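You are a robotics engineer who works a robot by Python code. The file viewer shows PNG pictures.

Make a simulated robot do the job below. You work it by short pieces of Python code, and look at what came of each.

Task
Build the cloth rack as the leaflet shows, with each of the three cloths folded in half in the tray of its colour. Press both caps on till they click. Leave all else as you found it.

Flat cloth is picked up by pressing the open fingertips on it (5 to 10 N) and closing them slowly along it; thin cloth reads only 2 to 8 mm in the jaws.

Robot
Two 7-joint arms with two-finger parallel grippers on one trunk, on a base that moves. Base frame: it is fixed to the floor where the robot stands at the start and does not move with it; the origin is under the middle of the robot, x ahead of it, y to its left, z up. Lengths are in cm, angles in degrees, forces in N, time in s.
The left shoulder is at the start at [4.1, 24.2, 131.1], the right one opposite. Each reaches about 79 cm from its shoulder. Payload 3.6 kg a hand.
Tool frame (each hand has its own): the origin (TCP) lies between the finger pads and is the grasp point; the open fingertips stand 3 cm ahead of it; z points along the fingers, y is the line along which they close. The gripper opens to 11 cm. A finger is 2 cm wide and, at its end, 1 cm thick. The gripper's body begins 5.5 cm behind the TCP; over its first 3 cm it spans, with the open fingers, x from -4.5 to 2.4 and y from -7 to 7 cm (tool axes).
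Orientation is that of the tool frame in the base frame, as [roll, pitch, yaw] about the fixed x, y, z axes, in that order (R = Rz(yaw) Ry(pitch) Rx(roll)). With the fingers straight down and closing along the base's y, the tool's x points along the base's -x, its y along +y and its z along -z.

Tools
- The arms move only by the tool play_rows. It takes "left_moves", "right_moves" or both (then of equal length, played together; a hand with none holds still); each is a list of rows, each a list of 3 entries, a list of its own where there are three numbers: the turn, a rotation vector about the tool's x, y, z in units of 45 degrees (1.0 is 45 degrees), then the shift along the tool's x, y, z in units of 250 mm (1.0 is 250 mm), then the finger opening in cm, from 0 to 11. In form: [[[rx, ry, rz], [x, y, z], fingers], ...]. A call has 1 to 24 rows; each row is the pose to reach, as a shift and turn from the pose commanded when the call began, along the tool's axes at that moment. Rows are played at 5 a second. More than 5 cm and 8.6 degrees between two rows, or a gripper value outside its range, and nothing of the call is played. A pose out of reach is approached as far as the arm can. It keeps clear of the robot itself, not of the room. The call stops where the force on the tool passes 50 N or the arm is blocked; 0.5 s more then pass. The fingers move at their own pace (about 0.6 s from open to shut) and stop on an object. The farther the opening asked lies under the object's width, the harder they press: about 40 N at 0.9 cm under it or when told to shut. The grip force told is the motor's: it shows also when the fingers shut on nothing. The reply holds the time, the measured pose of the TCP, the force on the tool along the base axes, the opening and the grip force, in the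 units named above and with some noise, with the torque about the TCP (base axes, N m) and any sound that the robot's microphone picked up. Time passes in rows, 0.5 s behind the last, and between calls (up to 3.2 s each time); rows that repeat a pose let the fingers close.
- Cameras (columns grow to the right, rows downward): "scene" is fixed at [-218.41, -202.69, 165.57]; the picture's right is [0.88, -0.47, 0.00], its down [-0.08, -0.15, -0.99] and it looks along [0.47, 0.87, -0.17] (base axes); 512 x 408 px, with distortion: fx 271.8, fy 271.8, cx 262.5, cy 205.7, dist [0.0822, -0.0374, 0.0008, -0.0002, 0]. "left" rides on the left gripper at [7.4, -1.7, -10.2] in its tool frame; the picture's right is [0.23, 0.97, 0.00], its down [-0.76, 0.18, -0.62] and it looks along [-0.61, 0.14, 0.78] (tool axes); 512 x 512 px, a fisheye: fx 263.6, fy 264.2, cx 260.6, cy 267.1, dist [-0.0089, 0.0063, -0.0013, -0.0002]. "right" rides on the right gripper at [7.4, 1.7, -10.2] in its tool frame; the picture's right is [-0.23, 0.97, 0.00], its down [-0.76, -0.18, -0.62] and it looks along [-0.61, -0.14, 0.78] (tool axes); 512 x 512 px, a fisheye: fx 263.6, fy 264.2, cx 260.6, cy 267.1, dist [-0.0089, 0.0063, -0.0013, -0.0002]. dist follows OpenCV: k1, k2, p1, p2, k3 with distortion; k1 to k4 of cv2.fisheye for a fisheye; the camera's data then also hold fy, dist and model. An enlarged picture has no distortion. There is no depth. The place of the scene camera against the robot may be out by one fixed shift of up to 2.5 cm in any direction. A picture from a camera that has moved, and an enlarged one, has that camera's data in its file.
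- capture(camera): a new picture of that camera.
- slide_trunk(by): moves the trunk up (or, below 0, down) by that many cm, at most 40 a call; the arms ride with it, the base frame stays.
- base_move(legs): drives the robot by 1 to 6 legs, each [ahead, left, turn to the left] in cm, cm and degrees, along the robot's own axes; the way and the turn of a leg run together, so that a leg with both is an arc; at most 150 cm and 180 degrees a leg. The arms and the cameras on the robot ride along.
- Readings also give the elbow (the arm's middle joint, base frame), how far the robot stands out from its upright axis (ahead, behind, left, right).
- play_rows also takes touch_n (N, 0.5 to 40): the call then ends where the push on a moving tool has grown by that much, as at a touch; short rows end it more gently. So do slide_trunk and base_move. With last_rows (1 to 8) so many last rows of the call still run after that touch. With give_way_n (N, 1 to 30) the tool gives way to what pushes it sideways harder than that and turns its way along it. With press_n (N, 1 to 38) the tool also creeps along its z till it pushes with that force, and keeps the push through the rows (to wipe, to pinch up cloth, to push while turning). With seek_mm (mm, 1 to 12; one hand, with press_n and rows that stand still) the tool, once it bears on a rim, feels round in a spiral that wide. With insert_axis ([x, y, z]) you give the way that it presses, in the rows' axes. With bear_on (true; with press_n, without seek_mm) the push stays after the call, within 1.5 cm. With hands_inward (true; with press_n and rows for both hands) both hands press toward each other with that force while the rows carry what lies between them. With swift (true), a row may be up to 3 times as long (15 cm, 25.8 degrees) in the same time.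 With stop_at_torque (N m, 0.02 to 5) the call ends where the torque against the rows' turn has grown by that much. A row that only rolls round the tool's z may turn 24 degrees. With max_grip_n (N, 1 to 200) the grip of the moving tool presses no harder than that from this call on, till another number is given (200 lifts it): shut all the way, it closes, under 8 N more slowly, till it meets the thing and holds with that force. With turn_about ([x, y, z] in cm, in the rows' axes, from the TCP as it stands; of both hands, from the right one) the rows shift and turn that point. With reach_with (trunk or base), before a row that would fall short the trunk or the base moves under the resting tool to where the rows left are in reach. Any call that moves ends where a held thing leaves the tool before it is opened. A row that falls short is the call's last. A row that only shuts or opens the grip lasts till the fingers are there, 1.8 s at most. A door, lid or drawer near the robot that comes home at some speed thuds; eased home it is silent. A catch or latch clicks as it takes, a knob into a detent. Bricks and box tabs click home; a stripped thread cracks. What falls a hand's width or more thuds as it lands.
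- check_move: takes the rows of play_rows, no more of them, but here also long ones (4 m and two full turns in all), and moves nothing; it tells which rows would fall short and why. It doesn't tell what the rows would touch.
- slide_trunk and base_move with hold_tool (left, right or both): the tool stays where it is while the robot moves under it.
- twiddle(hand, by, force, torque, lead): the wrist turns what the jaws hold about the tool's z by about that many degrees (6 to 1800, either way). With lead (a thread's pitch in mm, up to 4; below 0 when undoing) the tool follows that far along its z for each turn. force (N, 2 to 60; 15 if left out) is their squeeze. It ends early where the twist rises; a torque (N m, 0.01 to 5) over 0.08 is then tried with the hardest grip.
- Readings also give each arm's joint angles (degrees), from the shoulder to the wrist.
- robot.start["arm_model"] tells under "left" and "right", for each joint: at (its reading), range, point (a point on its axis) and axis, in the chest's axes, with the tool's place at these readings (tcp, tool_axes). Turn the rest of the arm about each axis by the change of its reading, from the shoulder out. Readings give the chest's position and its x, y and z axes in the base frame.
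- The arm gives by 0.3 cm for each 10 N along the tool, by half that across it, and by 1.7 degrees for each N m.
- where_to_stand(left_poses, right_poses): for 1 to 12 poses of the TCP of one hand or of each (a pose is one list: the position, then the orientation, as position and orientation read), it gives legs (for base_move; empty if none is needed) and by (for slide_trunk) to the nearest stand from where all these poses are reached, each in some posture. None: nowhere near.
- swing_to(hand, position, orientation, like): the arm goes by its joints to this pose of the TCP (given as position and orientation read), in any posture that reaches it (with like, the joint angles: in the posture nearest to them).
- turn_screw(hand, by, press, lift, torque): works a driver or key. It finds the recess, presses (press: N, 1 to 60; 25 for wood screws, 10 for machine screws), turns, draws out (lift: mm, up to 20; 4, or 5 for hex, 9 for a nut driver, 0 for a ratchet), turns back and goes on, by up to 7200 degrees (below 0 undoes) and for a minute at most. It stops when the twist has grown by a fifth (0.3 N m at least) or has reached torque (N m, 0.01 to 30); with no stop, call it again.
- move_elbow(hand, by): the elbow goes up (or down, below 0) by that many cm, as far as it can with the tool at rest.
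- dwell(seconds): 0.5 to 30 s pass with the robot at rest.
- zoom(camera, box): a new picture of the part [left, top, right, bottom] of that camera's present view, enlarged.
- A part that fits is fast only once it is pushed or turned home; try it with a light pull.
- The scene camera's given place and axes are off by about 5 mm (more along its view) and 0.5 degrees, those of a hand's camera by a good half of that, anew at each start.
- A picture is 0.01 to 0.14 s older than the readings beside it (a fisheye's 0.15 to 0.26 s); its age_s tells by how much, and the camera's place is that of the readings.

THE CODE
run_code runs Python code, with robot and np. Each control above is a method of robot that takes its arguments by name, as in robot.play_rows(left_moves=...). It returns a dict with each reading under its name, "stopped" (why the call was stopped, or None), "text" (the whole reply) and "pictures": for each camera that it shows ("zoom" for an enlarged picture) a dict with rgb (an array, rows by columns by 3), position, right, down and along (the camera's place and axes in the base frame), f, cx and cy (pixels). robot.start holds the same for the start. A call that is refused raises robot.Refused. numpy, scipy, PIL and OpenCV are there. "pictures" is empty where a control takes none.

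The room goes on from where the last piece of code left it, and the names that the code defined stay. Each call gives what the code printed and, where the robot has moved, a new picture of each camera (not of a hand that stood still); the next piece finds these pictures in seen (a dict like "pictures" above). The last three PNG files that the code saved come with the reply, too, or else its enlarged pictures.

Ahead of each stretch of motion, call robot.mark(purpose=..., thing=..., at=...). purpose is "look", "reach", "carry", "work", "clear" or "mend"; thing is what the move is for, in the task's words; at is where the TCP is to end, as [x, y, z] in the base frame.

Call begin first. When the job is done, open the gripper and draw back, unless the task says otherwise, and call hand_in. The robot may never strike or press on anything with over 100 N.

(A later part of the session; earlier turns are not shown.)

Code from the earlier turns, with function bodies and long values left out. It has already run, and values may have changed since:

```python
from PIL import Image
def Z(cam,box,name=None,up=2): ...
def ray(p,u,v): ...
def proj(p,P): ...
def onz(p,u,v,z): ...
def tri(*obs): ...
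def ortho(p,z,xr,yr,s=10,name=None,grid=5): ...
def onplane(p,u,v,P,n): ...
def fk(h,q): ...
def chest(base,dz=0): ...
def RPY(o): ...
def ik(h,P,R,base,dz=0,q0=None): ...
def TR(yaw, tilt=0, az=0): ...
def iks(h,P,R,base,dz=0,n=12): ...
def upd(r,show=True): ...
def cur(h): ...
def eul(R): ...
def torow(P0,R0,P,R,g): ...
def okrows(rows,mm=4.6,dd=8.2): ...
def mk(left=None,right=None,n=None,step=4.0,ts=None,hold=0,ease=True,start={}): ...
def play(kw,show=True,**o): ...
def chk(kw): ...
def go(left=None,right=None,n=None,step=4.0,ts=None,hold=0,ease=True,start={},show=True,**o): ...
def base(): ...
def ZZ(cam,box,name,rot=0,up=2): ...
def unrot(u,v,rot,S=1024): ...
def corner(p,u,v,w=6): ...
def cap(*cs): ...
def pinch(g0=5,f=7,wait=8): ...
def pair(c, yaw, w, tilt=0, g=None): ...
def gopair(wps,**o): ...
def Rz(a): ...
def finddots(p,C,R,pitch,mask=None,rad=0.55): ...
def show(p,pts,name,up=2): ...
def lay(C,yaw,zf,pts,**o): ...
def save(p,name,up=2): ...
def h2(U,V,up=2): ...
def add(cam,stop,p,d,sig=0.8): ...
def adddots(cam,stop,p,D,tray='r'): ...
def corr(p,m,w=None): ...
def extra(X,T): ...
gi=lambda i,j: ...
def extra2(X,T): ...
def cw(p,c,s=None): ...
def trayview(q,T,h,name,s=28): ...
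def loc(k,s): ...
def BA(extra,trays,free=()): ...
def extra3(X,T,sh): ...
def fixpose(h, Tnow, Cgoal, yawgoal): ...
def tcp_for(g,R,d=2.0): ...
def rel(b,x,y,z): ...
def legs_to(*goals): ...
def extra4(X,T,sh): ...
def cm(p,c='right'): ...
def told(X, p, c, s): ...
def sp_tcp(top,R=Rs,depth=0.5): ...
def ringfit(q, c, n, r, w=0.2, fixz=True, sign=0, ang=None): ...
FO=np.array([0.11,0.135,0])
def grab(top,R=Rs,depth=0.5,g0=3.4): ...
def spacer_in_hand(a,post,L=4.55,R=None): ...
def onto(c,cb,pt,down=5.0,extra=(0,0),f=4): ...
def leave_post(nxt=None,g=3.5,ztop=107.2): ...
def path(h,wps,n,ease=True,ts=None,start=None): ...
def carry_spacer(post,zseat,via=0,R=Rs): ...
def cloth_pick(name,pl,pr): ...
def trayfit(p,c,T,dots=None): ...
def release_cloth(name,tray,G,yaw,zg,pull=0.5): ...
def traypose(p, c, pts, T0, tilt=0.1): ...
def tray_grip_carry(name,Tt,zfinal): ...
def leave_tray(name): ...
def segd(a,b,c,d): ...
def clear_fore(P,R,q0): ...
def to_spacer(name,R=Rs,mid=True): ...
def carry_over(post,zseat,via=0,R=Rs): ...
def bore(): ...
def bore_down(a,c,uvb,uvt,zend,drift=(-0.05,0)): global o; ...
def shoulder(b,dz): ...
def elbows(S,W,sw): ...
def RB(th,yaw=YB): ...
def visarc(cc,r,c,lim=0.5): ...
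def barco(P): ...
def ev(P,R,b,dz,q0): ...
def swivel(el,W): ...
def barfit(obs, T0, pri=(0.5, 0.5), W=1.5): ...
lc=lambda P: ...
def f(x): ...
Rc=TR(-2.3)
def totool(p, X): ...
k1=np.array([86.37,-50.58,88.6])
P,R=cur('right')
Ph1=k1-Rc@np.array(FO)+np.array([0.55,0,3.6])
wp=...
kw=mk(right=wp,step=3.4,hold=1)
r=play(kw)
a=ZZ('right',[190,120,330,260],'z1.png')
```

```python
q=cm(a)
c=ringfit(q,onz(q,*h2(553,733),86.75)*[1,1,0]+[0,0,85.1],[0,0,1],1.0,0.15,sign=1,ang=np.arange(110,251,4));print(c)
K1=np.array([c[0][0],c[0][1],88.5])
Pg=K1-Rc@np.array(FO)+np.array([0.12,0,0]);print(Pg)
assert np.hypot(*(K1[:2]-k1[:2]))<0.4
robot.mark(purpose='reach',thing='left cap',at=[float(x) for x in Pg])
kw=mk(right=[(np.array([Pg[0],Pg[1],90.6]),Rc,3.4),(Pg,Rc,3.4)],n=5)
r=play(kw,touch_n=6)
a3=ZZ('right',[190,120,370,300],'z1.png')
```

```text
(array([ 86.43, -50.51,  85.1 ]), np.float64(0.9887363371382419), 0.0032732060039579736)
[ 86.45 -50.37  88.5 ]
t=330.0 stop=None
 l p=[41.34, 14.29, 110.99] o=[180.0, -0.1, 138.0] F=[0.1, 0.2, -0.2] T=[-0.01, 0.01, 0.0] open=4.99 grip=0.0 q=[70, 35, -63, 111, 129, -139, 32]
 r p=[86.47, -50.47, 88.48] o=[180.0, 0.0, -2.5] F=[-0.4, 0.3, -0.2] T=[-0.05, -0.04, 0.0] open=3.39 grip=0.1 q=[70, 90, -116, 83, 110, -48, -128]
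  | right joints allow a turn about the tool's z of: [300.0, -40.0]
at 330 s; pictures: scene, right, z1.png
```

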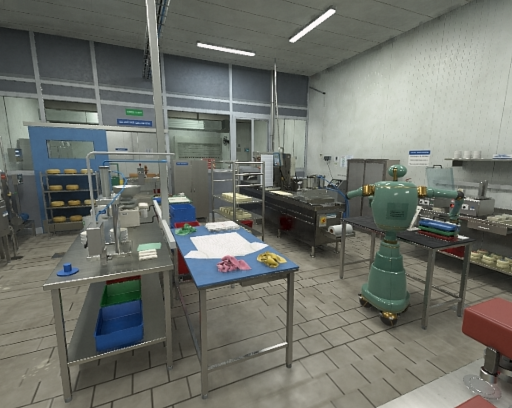

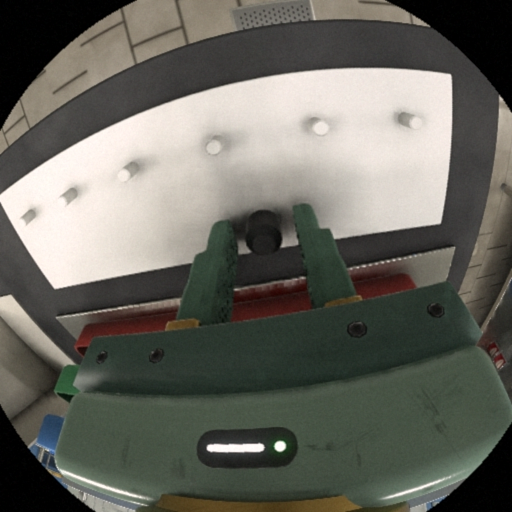

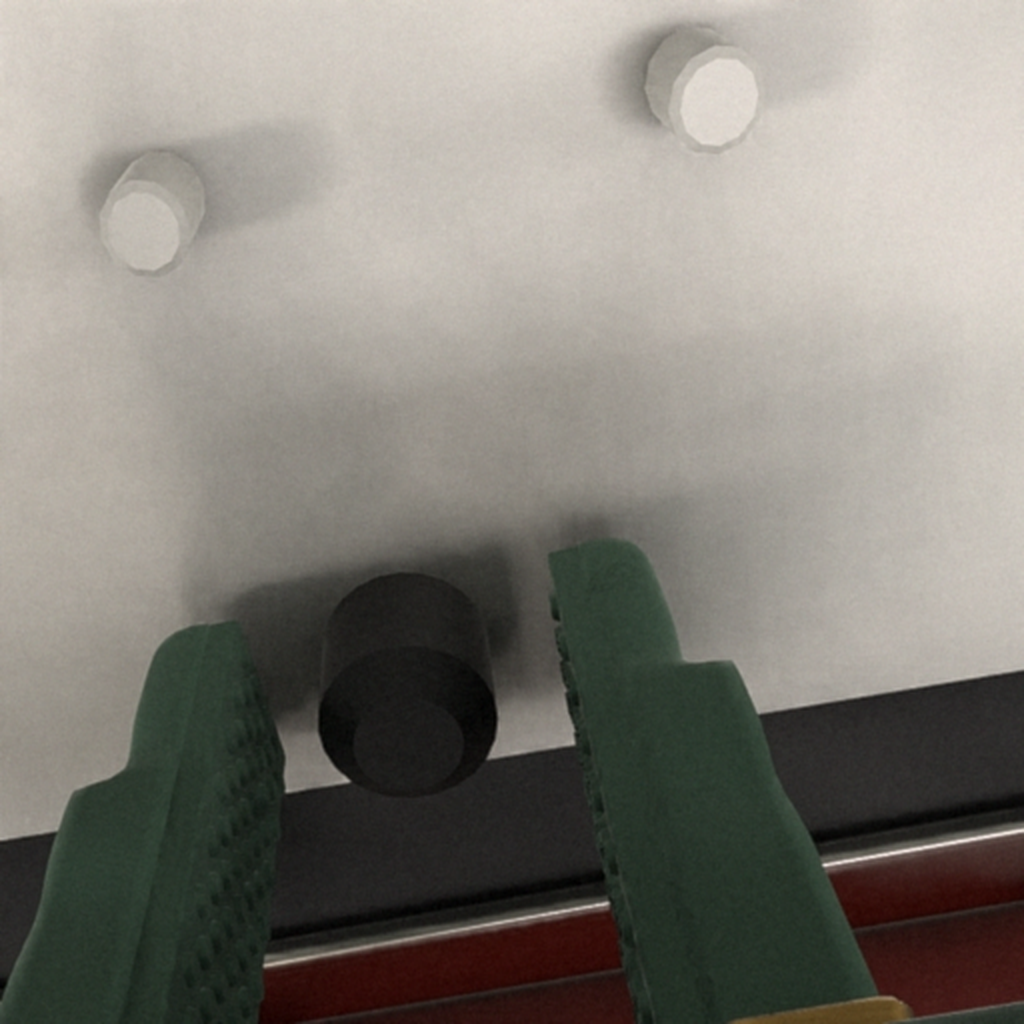

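```python
r=play({'right_moves':[[[0,0,0],[0,0,0],0.0]]})
a4=ZZ('right',[190,120,370,300],'z1.png')
q4=cm(a4);P,R=cur('right')
cb=ringfit(q4,[K1[0],K1[1],85.1],[0,0,1],1.0,0.18,sign=1,ang=np.arange(125,236,3));print(cb)
CB=R.T@(cb[0]-P);print(CB)
CBt=np.array([CB[0],0.145,CB[2]])
pL=np.array([72.83,-28.25,102.0])
Ph=pL+[0,0,3.3]-Rc@CBt;print(Ph)
wp=[(np.array([P[0]+0.3,P[1],98.5]),Rc,0),(np.array([85.5,-48.3,104.8]),Rc,0),(np.array([79,-37,108.6]),Rc,0),(Ph,Rc,0)]
kw=mk(right=wp,step=3.8,hold=2);print(len(kw['right_moves']));chk(kw)
chk(mk(right=wp+[(Ph+[0,0,-6],Rc,0)],step=4.5))
for row in kw['right_moves']: print(np.round(P+R@np.array(row[1])*25,2))
```

```text
t=330.5 stop=None
 l p=[41.34, 14.3, 110.99] o=[180.0, -0.1, 138.0] F=[0.0, -0.1, -0.1] T=[0.02, 0.0, 0.0] open=4.99 grip=0.0 q=[70, 35, -63, 111, 129, -139, 32]
 r p=[86.42, -50.38, 88.53] o=[180.0, 0.0, -2.5] F=[-0.4, 0.4, -0.2] T=[-0.05, -0.03, 0.0] open=1.85 grip=40.3 q=[70, 90, -116, 84, 110, -48, -127]
  | right joints allow a turn about the tool's z of: [300.0, -40.0]
(array([ 86.29, -50.51,  85.1 ]), np.float64(1.0264598878179672), 0.0028771756358596523)
[-0.12  0.13  3.43]
[ 72.96 -28.11 108.73]
17
check: every row is in reach
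check: every row is in reach
[ 86.52 -50.38  89.88]
[ 86.65 -50.38  92.53]
[ 86.71 -50.38  95.77]
[ 86.71 -50.37  98.95]
[ 86.25 -49.58 102.42]
[ 85.44 -48.2  104.9 ]
[ 84.3  -46.18 106.29]
[ 82.73 -43.38 107.42]
[ 80.95 -40.26 108.22]
[ 79.17 -37.27 108.59]
[ 77.44 -34.57 108.66]
[ 75.62 -31.88 108.7 ]
[ 74.12 -29.72 108.73]
[ 73.22 -28.47 108.73]
[ 72.96 -28.11 108.73]
[ 72.96 -28.11 108.73]
[ 72.96 -28.11 108.73]
at 331 s; pictures: scene, right, z1.png
```

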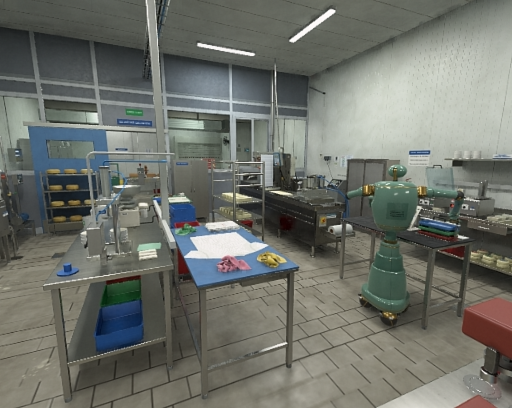

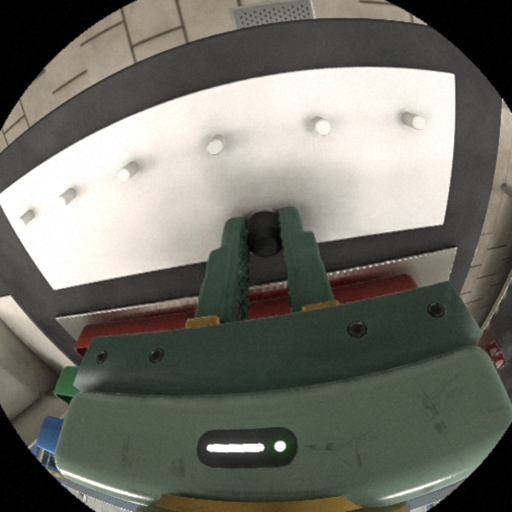

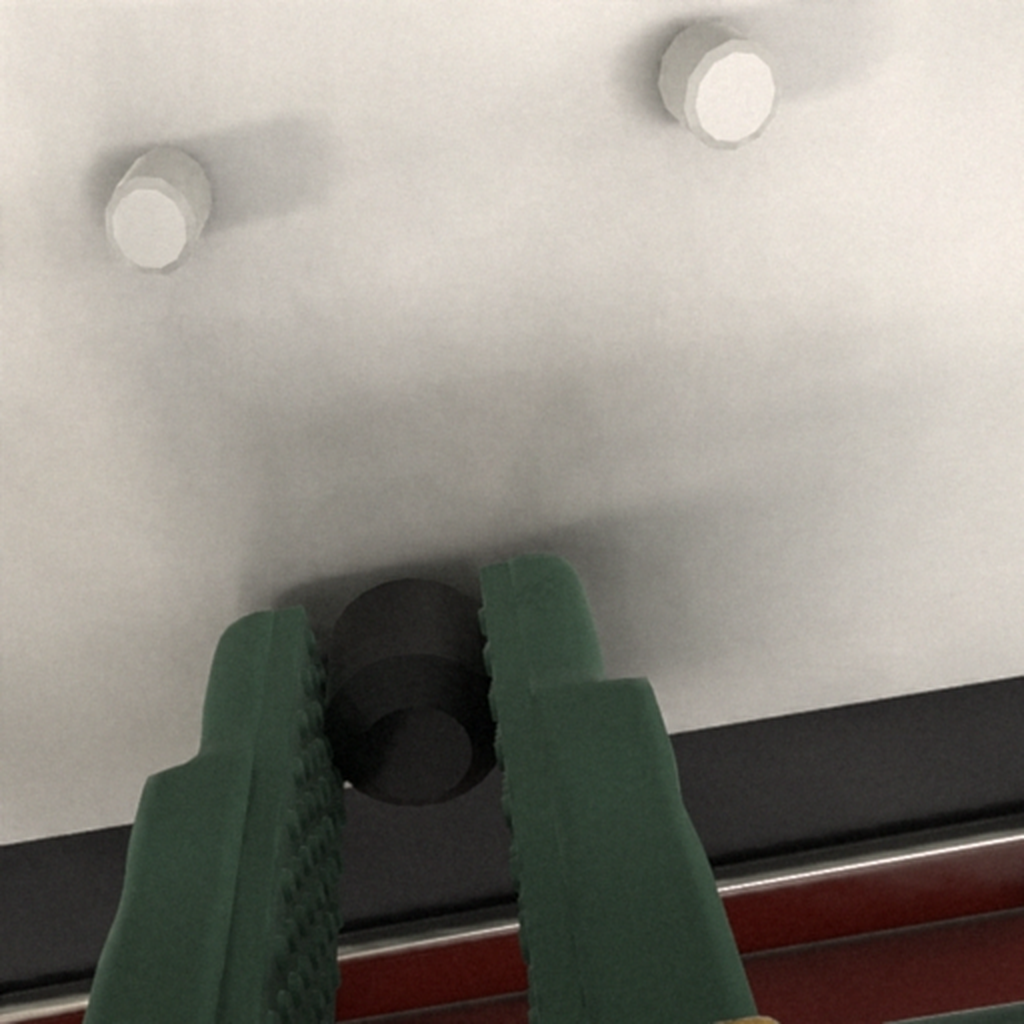

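```python
robot.mark(purpose='carry',thing='left cap',at=[float(x) for x in Ph])
r=play(kw)
a5=ZZ('right',[220,165,310,255],'z1.png')
s=ZZ('scene',[408,199,443,227],'z3.png')
```

```text
t=334.1 stop=None
 l p=[41.34, 14.29, 110.99] o=[180.0, -0.1, 138.0] F=[-0.1, -0.2, -0.1] T=[0.03, 0.0, 0.01] open=4.99 grip=0.1 q=[70, 35, -63, 111, 129, -139, 32]
 r p=[72.99, -28.09, 108.67] o=[179.7, 0.0, -2.5] F=[-0.2, 0.4, -0.3] T=[-0.06, 0.0, 0.0] open=1.85 grip=40.0 q=[75, 85, -78, 130, 117, -104, -52]
  | right joints allow a turn about the tool's z of: [220.0, -120.0]
at 334 s; pictures: scene, right, z1.png, z3.png
```

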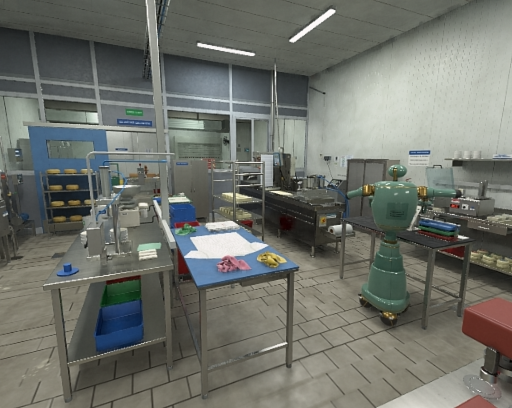

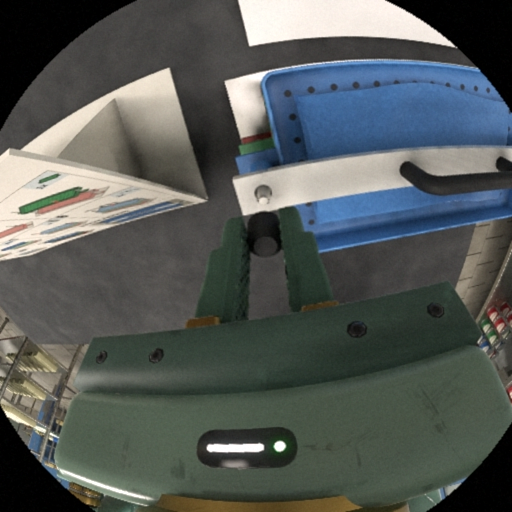

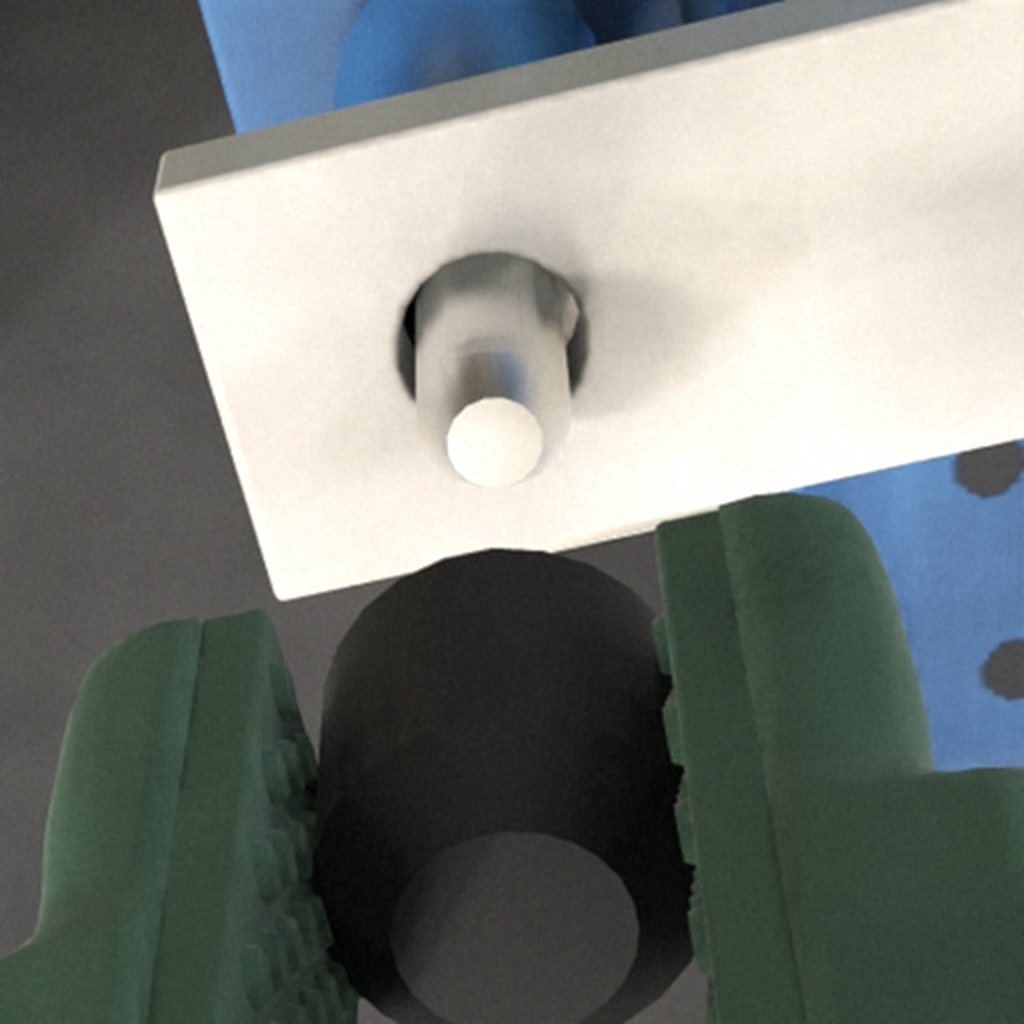

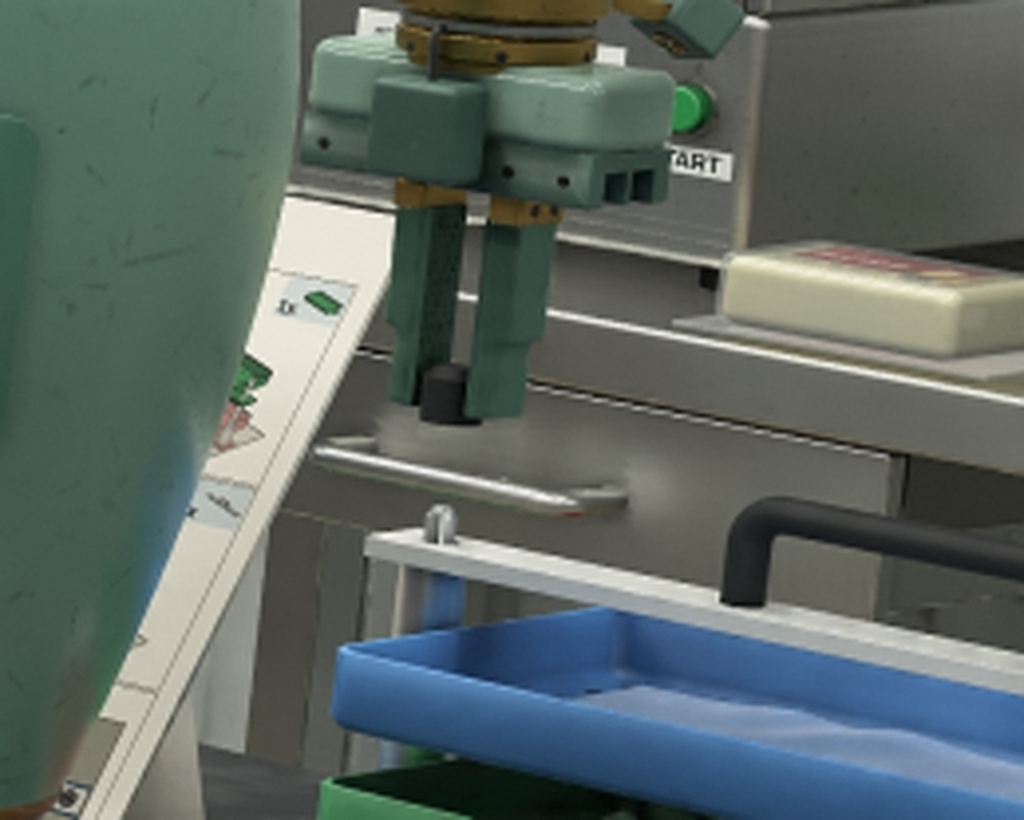

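```python
q5=cm(a5);P,R=cur('right')
for z in (101.9,102.1,102.3):
    c=onz(q5,*h2(495,442),z);print(z,c,ringfit(q5,c,[0,0,1],0.31,0.06,sign=-1))
cbw=P+R@CBt;print('cap bottom',cbw)
n=-R[:,2]
print(ringfit(q5,cbw,n,1.0,0.15,sign=1,ang=np.arange(125,215,3)))
print(ringfit(q5,cbw+2.1*n,n,0.6,0.12,sign=-1,ang=np.arange(60,300,3)))
for z in (100.6,100.8,101.0):
    c=onz(q5,*h2(493,342),z);print('hole',ringfit(q5,c,[0,0,1],0.66,0.1,sign=1,ang=np.arange(75,286,3)))
print(proj(s,cbw)*2,proj(s,[72.83,-28.25,102.0])*2,proj(s,[72.83,-28.25,103.0])*2)
im=Image.fromarray(s['rgb']).crop((190,165,260,285)).resize((700,1200),Image.BICUBIC);im.save('z2.png')
```

```text
101.9 [ 72.99 -28.26 101.9 ] (array([ 72.99, -28.25, 101.9 ]), np.float64(0.3040690774421579), 0.0021730465050363024)
102.1 [ 73.08 -28.28 102.1 ] (array([ 73.08, -28.27, 102.1 ]), np.float64(0.300477378138259), 0.002198853488693364)
102.3 [ 73.17 -28.3  102.3 ] (array([ 73.17, -28.29, 102.3 ]), np.float64(0.2969497596574698), 0.002152783515894735)
cap bottom [ 72.86 -28.25 105.24]
(array([ 72.87, -28.23, 105.24]), np.float64(1.017646715424118), 0.0030729542250101938)
(array([ 72.82, -28.22, 107.34]), np.float64(0.6121483087723512), 0.001980341008874731)
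hole (array([ 73.09, -28.3 , 100.6 ]), np.float64(0.6615818004231874), 0.005950641840702708)
hole (array([ 73.17, -28.31, 100.8 ]), np.float64(0.654065795146582), 0.005958581390863471)
hole (array([ 73.25, -28.33, 101.  ]), np.float64(0.6464444285978991), 0.005969052063976132)
[502.6  463.35] [493.34 549.86] [496.05 523.23]
at 334 s; pictures: z2.png
```

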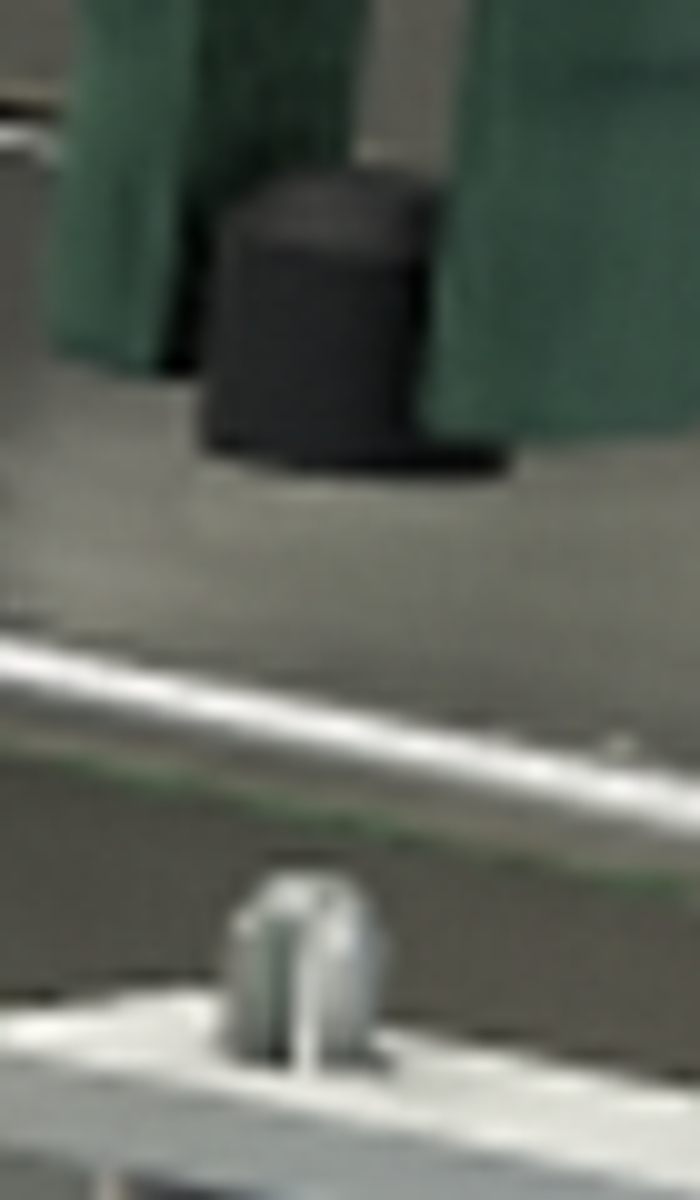

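```python
tipL=np.array([73.04,-28.26,102.05])
CBt=R.T@(np.array([72.88,-28.235,105.24])-P);print(CBt)
P,R=cur('right')
Pt=tipL-R@CBt
robot.mark(purpose='carry',thing='left cap',at=[float(x) for x in Pt+[0,0,-1.1]])
d=Pt+[0,0,0.45]-P
r=go(right=[(P+d,R,0)],n=4,touch_n=5)
P,R=cur('right');print('cap bottom',P+R@CBt)
e=tipL-(P+R@CBt);print(e)
if r['stopped'] is None and np.hypot(*e[:2])<0.3:
    rows=[torow(P,R,P+np.array([e[0]*f,e[1]*f,dz]),R,0) for f,dz in [(0.9,-0.2),(1,-0.5),(1,-0.8),(1,-1.1),(1,-1.4),(1,-1.7),(1,-1.9)]]
    r=play({'right_moves':rows},touch_n=5)
    P,R=cur('right');print('cap bottom',P+R@CBt)
a6=ZZ('right',[220,165,310,255],'z1.png')
s=ZZ('scene',[408,199,443,227],'z3.png')
```

```text
[-0.1   0.13  3.43]
t=335.6 stop=None
 l p=[41.34, 14.3, 110.98] o=[180.0, -0.1, 138.0] F=[-0.2, 0.0, 0.0] T=[0.01, -0.02, 0.0] open=4.99 grip=0.0 q=[70, 35, -63, 111, 129, -139, 32]
 r p=[73.16, -28.06, 105.95] o=[179.7, 0.0, -2.5] F=[-0.2, 0.5, -0.2] T=[-0.07, -0.01, -0.01] open=1.85 grip=39.5 q=[72, 84, -80, 129, 111, -99, -54]
  | right joints allow a turn about the tool's z of: [220.0, -110.0]
cap bottom [ 73.05 -28.2  102.52]
[-0.01 -0.06 -0.47]
t=337.6 stop=stopped in row 7 (right hand): the force on the tool changed by as much as was asked; the commanded pose now lies on the row's line, as far along as the tool got
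 l p=[41.32, 14.31, 110.98] o=[180.0, -0.1, 138.0] F=[-0.3, 0.1, -0.2] T=[0.0, -0.03, 0.0] open=4.99 grip=0.1 q=[70, 35, -63, 111, 129, -139, 32]
 r p=[73.15, -28.15, 104.36] o=[179.8, -0.2, -2.5] F=[0.5, 1.5, 1.6] T=[0.0, -0.03, 0.0] open=1.85 grip=40.2 q=[69, 84, -81, 128, 108, -96, -55]
  | right joints allow a turn about the tool's z of: [220.0, -110.0]
  | stopped in row 7 (right hand): the force on the tool changed by as much as was asked; the commanded pose now lies on the row's line, as far along as the tool got
cap bottom [ 73.05 -28.29 100.93]
at 338 s; pictures: scene, right, z1.png, z3.png
```

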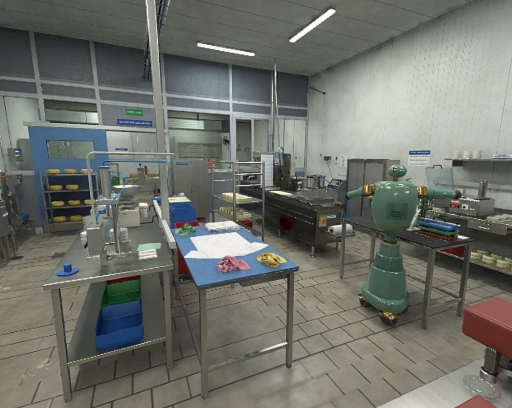

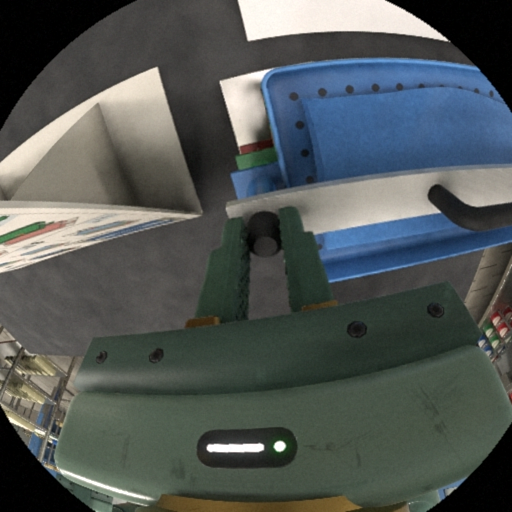

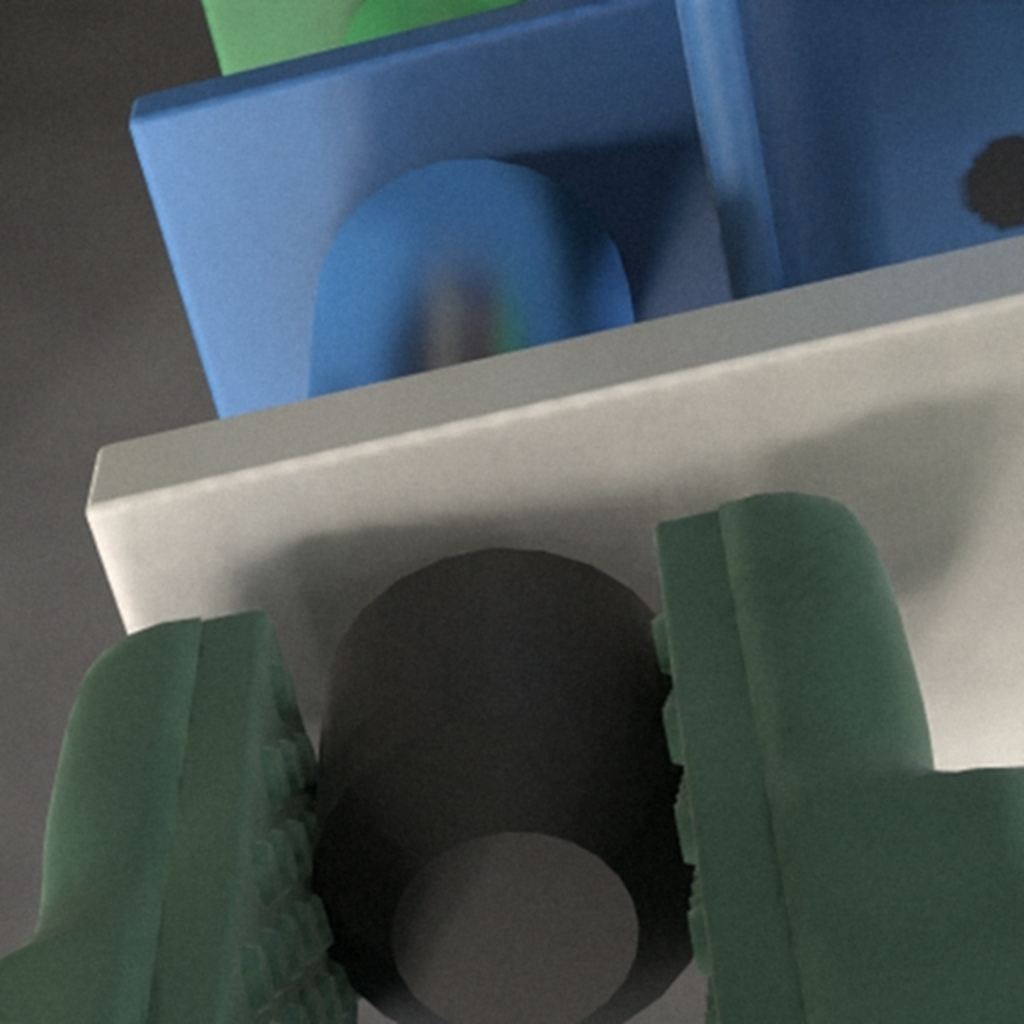

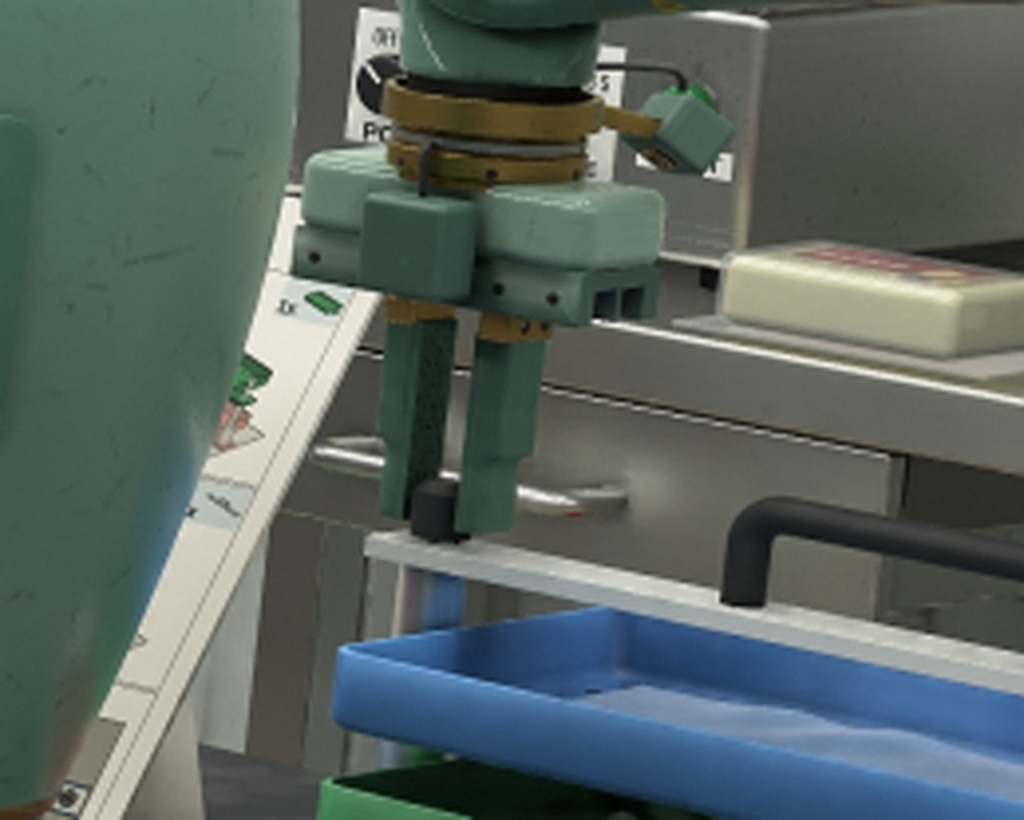

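```python
P,R=cur('right')
robot.mark(purpose='work',thing='left cap',at=[float(x) for x in P+[0,0,-0.3]])
r=play({'right_moves':[[[0,0,0],[0,0,0],0.0]]*6},press_n=34)
P,R=cur('right');print('cap bottom',P+R@CBt)
if 'snap' in r['text'] or 'click' in r['text']:
    F=r['right_force'][2]
    up=(F+4.0)*0.036+0.05
    print('up',up)
    r=play({'right_moves':[[[0,0,0],[0,0,-up*f/25],0.0] for f in (0.35,0.7,0.92,1,1)]})
a7=ZZ('right',[220,165,310,255],'z1.png')
s=ZZ('scene',[408,199,443,227],'z3.png')
```

```text
t=339.1 stop=None
 l p=[41.17, 14.24, 111.01] o=[179.9, 0.0, 138.0] F=[-0.2, -0.2, -0.2] T=[0.04, -0.03, 0.0] open=4.99 grip=0.0 q=[70, 35, -63, 111, 129, -138, 32]
 r p=[73.15, -28.11, 104.03] o=[-180.0, -0.5, -2.5] F=[0.5, -1.8, 30.6] T=[-0.11, 0.0, 0.03] open=1.87 grip=39.6 q=[68, 83, -81, 128, 106, -95, -56]
  | right joints allow a turn about the tool's z of: [220.0, -110.0]
  | heard: snap
cap bottom [ 73.07 -28.24 100.6 ]
up 1.2956
t=340.1 stop=None
 l p=[41.39, 14.33, 111.01] o=[180.0, -0.1, 138.0] F=[-0.3, -0.1, -0.1] T=[0.02, -0.04, 0.01] open=4.99 grip=0.2 q=[70, 35, -63, 111, 129, -139, 32]
 r p=[73.16, -28.11, 103.99] o=[180.0, -0.1, -2.5] F=[-0.1, 2.9, -6.1] T=[0.14, -0.07, -0.01] open=1.85 grip=40.0 q=[68, 84, -81, 128, 107, -95, -56]
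  | right joints allow a turn about the tool's z of: [220.0, -110.0]
at 340 s; pictures: scene, right, z1.png, z3.png
```

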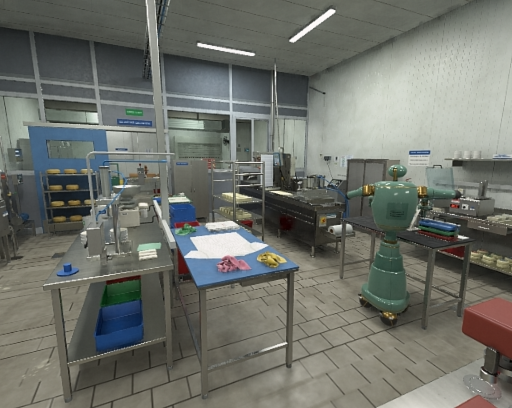

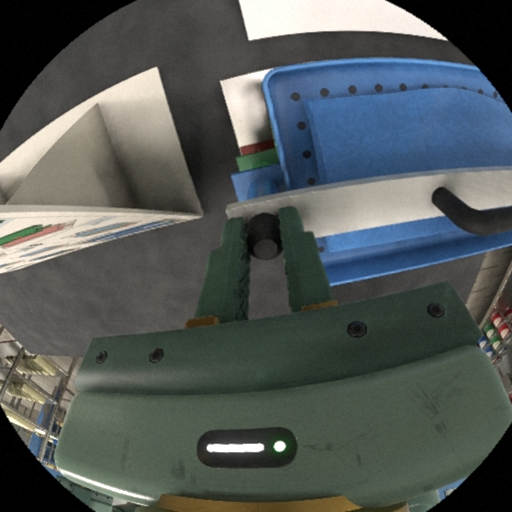

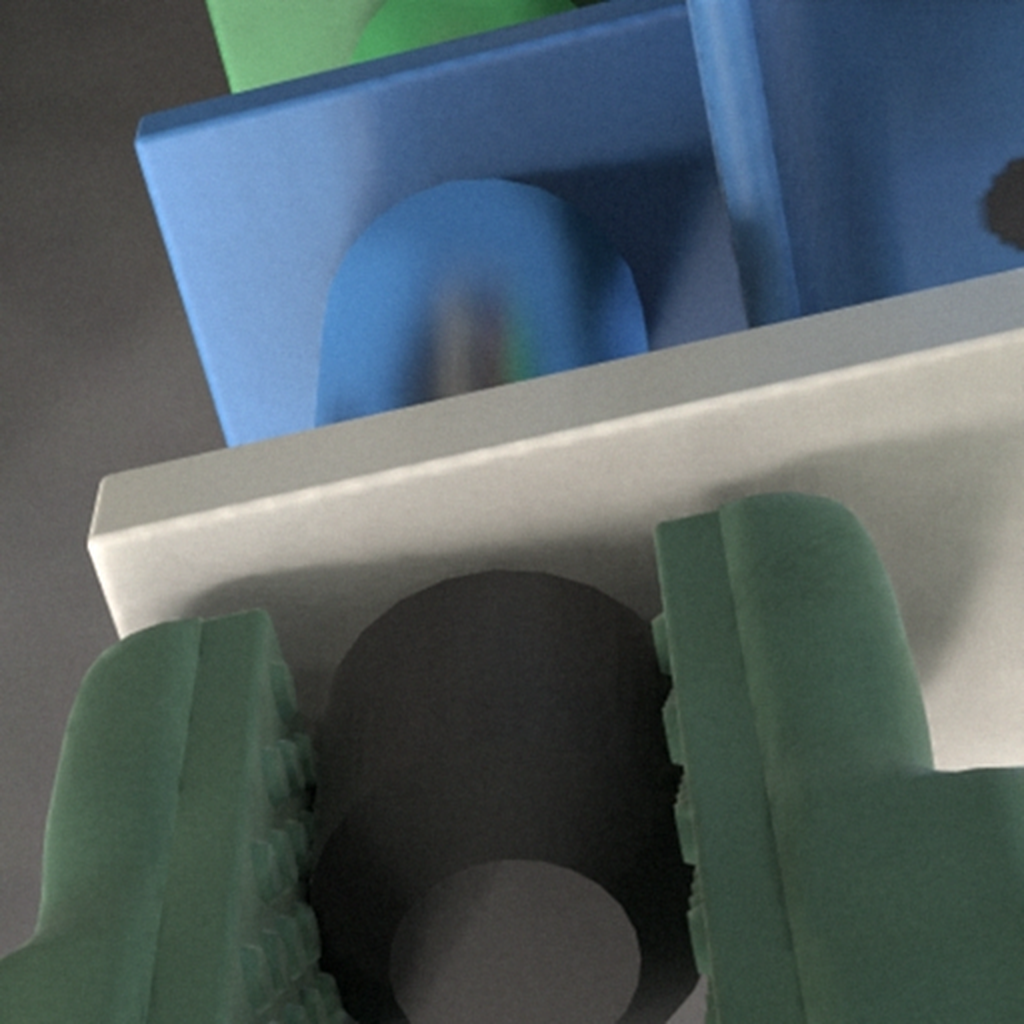

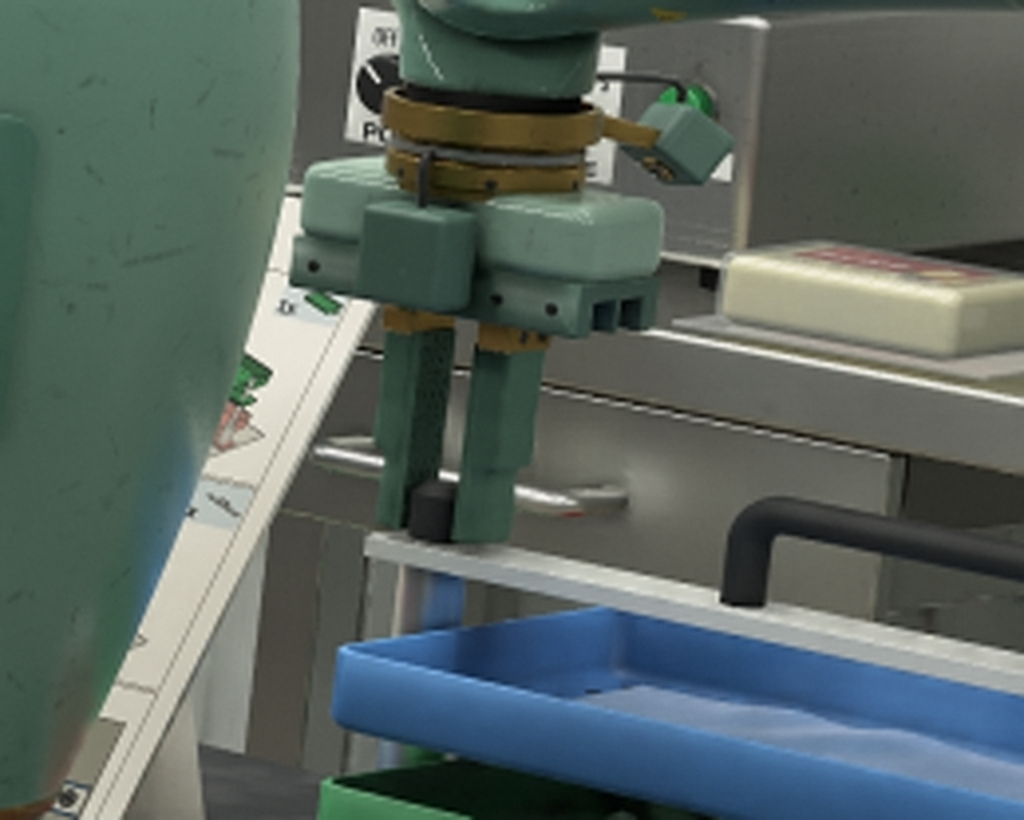

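```python
P,R=cur('right')
Pe=np.array([68,-43,117.0])
wp=[(P+[0,0,4.5],Rc,4.0),(np.array([71.5,-33,114]),Rc,5),(Pe,Rc,5)]
txt=robot.check_move(**mk(right=wp,step=3.4,hold=1))['text'];print(txt)
if 'every row is in reach' in txt:
    robot.mark(purpose='clear',thing='left cap',at=[float(x) for x in Pe])
    r=play({'right_moves':[[[0,0,0],[0,0,0.15/25],3.4]]*2})
    r=go(right=wp,step=3.4,hold=1)
    a=ZZ('right',[60,40,460,330],'z1.png')
    s=ZZ('scene',[412,208,468,250],'z3.png')
```

```text
right hand would fall short: row 9, 10, 11 (row 9: joint 4 at its end (1 is at the shoulder); short by 0.9 cm and 0.0 degrees; the last pose is in reach with the trunk moved by -5.0 cm; with reach_with the robot looks for a place from which the rows are in reach)
at 340 s; pictures: scene
```

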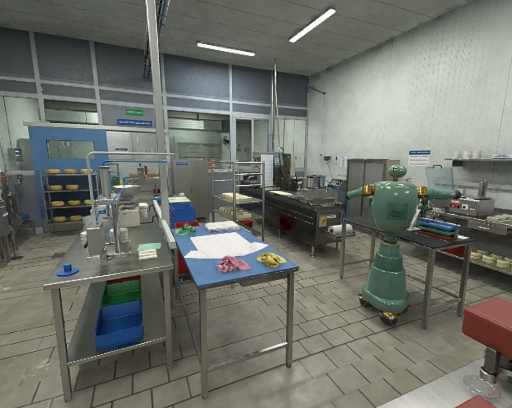

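```python
P,R=cur('right')
Pe=np.array([72.5,-40,119.0])
wp=[(P+[0,0,4.5],Rc,4.0),(np.array([73,-32,114.5]),Rc,5),(Pe,Rc,5)]
txt=robot.check_move(**mk(right=wp,step=3.4,hold=1))['text'];print(txt)
if 'every row is in reach' in txt:
    robot.mark(purpose='clear',thing='left cap',at=[float(x) for x in Pe])
    r=play({'right_moves':[[[0,0,0],[0,0,0.15/25],3.4]]*2})
    r=go(right=wp,step=3.4,hold=1)
    a=ZZ('right',[60,40,460,330],'z1.png')
    s=ZZ('scene',[412,208,468,250],'z3.png')
```

```text
every row is in reach
t=341.0 stop=None
 l p=[41.36, 14.28, 111.01] o=[180.0, -0.1, 138.0] F=[-0.1, -0.3, -0.1] T=[0.05, -0.01, 0.01] open=4.99 grip=0.0 q=[70, 35, -63, 111, 129, -139, 32]
 r p=[73.12, -28.16, 103.99] o=[179.9, -0.1, -2.5] F=[-0.2, 0.5, -0.3] T=[-0.08, -0.03, 0.0] open=3.34 grip=0.1 q=[68, 84, -81, 128, 107, -95, -56]
  | right joints allow a turn about the tool's z of: [220.0, -110.0]
t=343.3 stop=None
 l p=[41.36, 14.29, 110.98] o=[180.0, -0.1, 138.0] F=[-0.1, 0.0, -0.1] T=[0.01, -0.01, 0.0] open=4.99 grip=0.1 q=[70, 35, -63, 111, 129, -138, 32]
 r p=[72.6, -40.0, 118.97] o=[179.9, 0.2, -2.2] F=[-0.2, 0.6, -0.3] T=[-0.08, 0.0, -0.01] open=4.95 grip=0.0 q=[85, 110, -68, 135, 144, -121, -62]
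  | right joints allow a turn about the tool's z of: [280.0, -130.0]
at 343 s; pictures: scene, right, z1.png, z3.png
```

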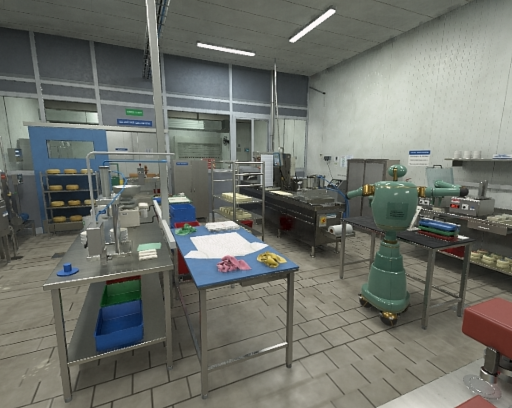

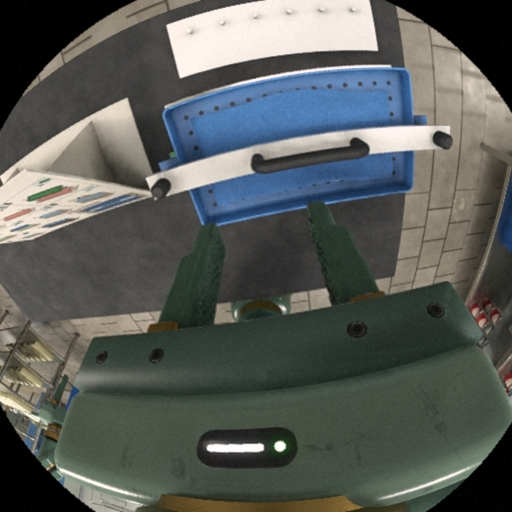

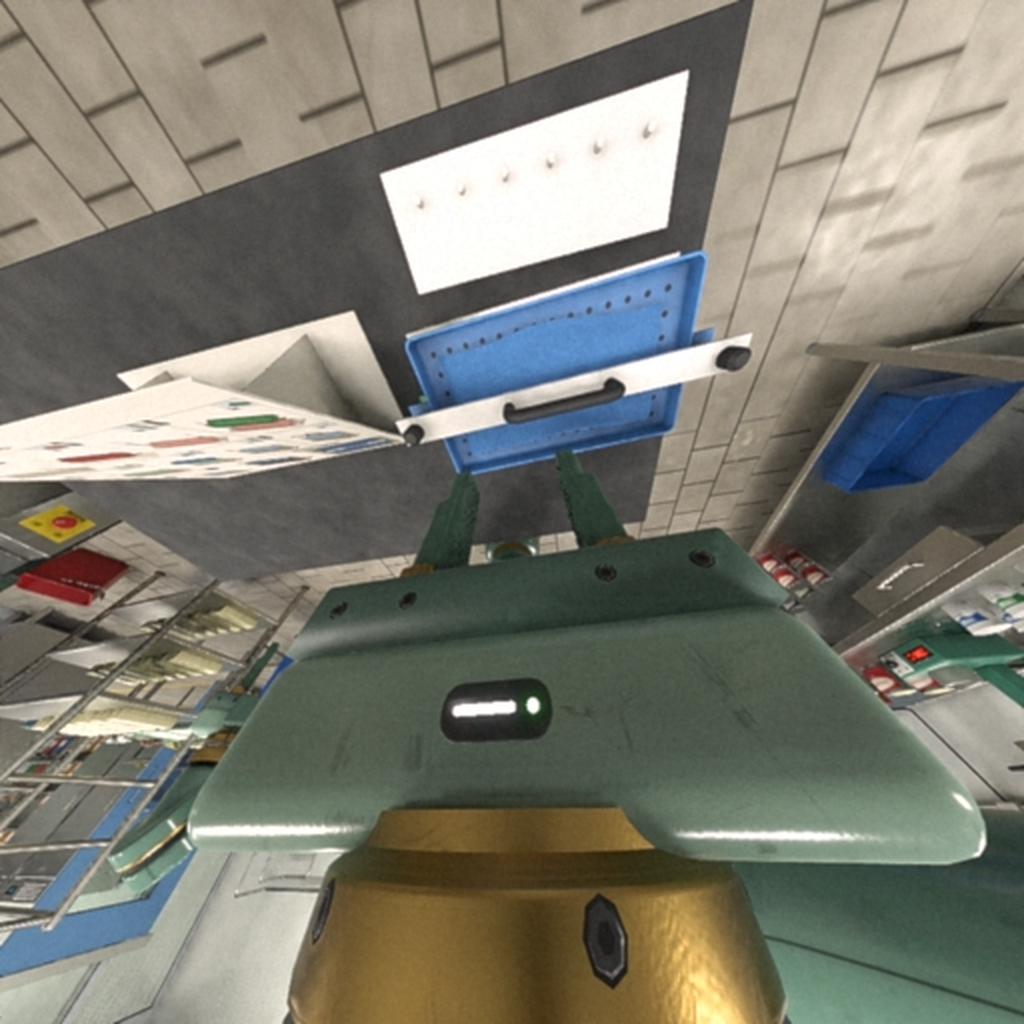

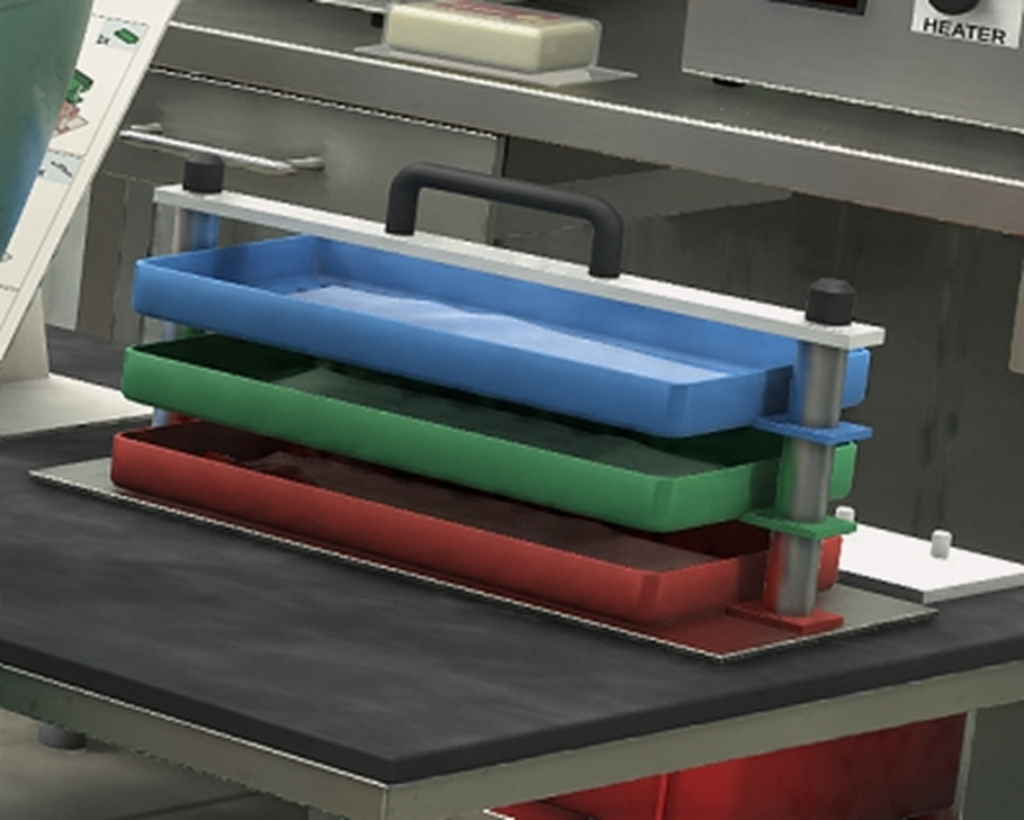

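```python
c=cap('left')['left']
Image.fromarray(c['rgb']).resize((1024,1024),Image.LANCZOS).save('z1.png')
print(proj(c,[75,0,97]),proj(c,[72,-45,93]))
s=ZZ('scene',[414,210,440,236],'z2.png')
a=ZZ('right',[210,70,390,230],'z3.png')
```

```text
[280.41 371.24] [126.06 382.44]
at 343 s; pictures: z1.png, z2.png, z3.png
```

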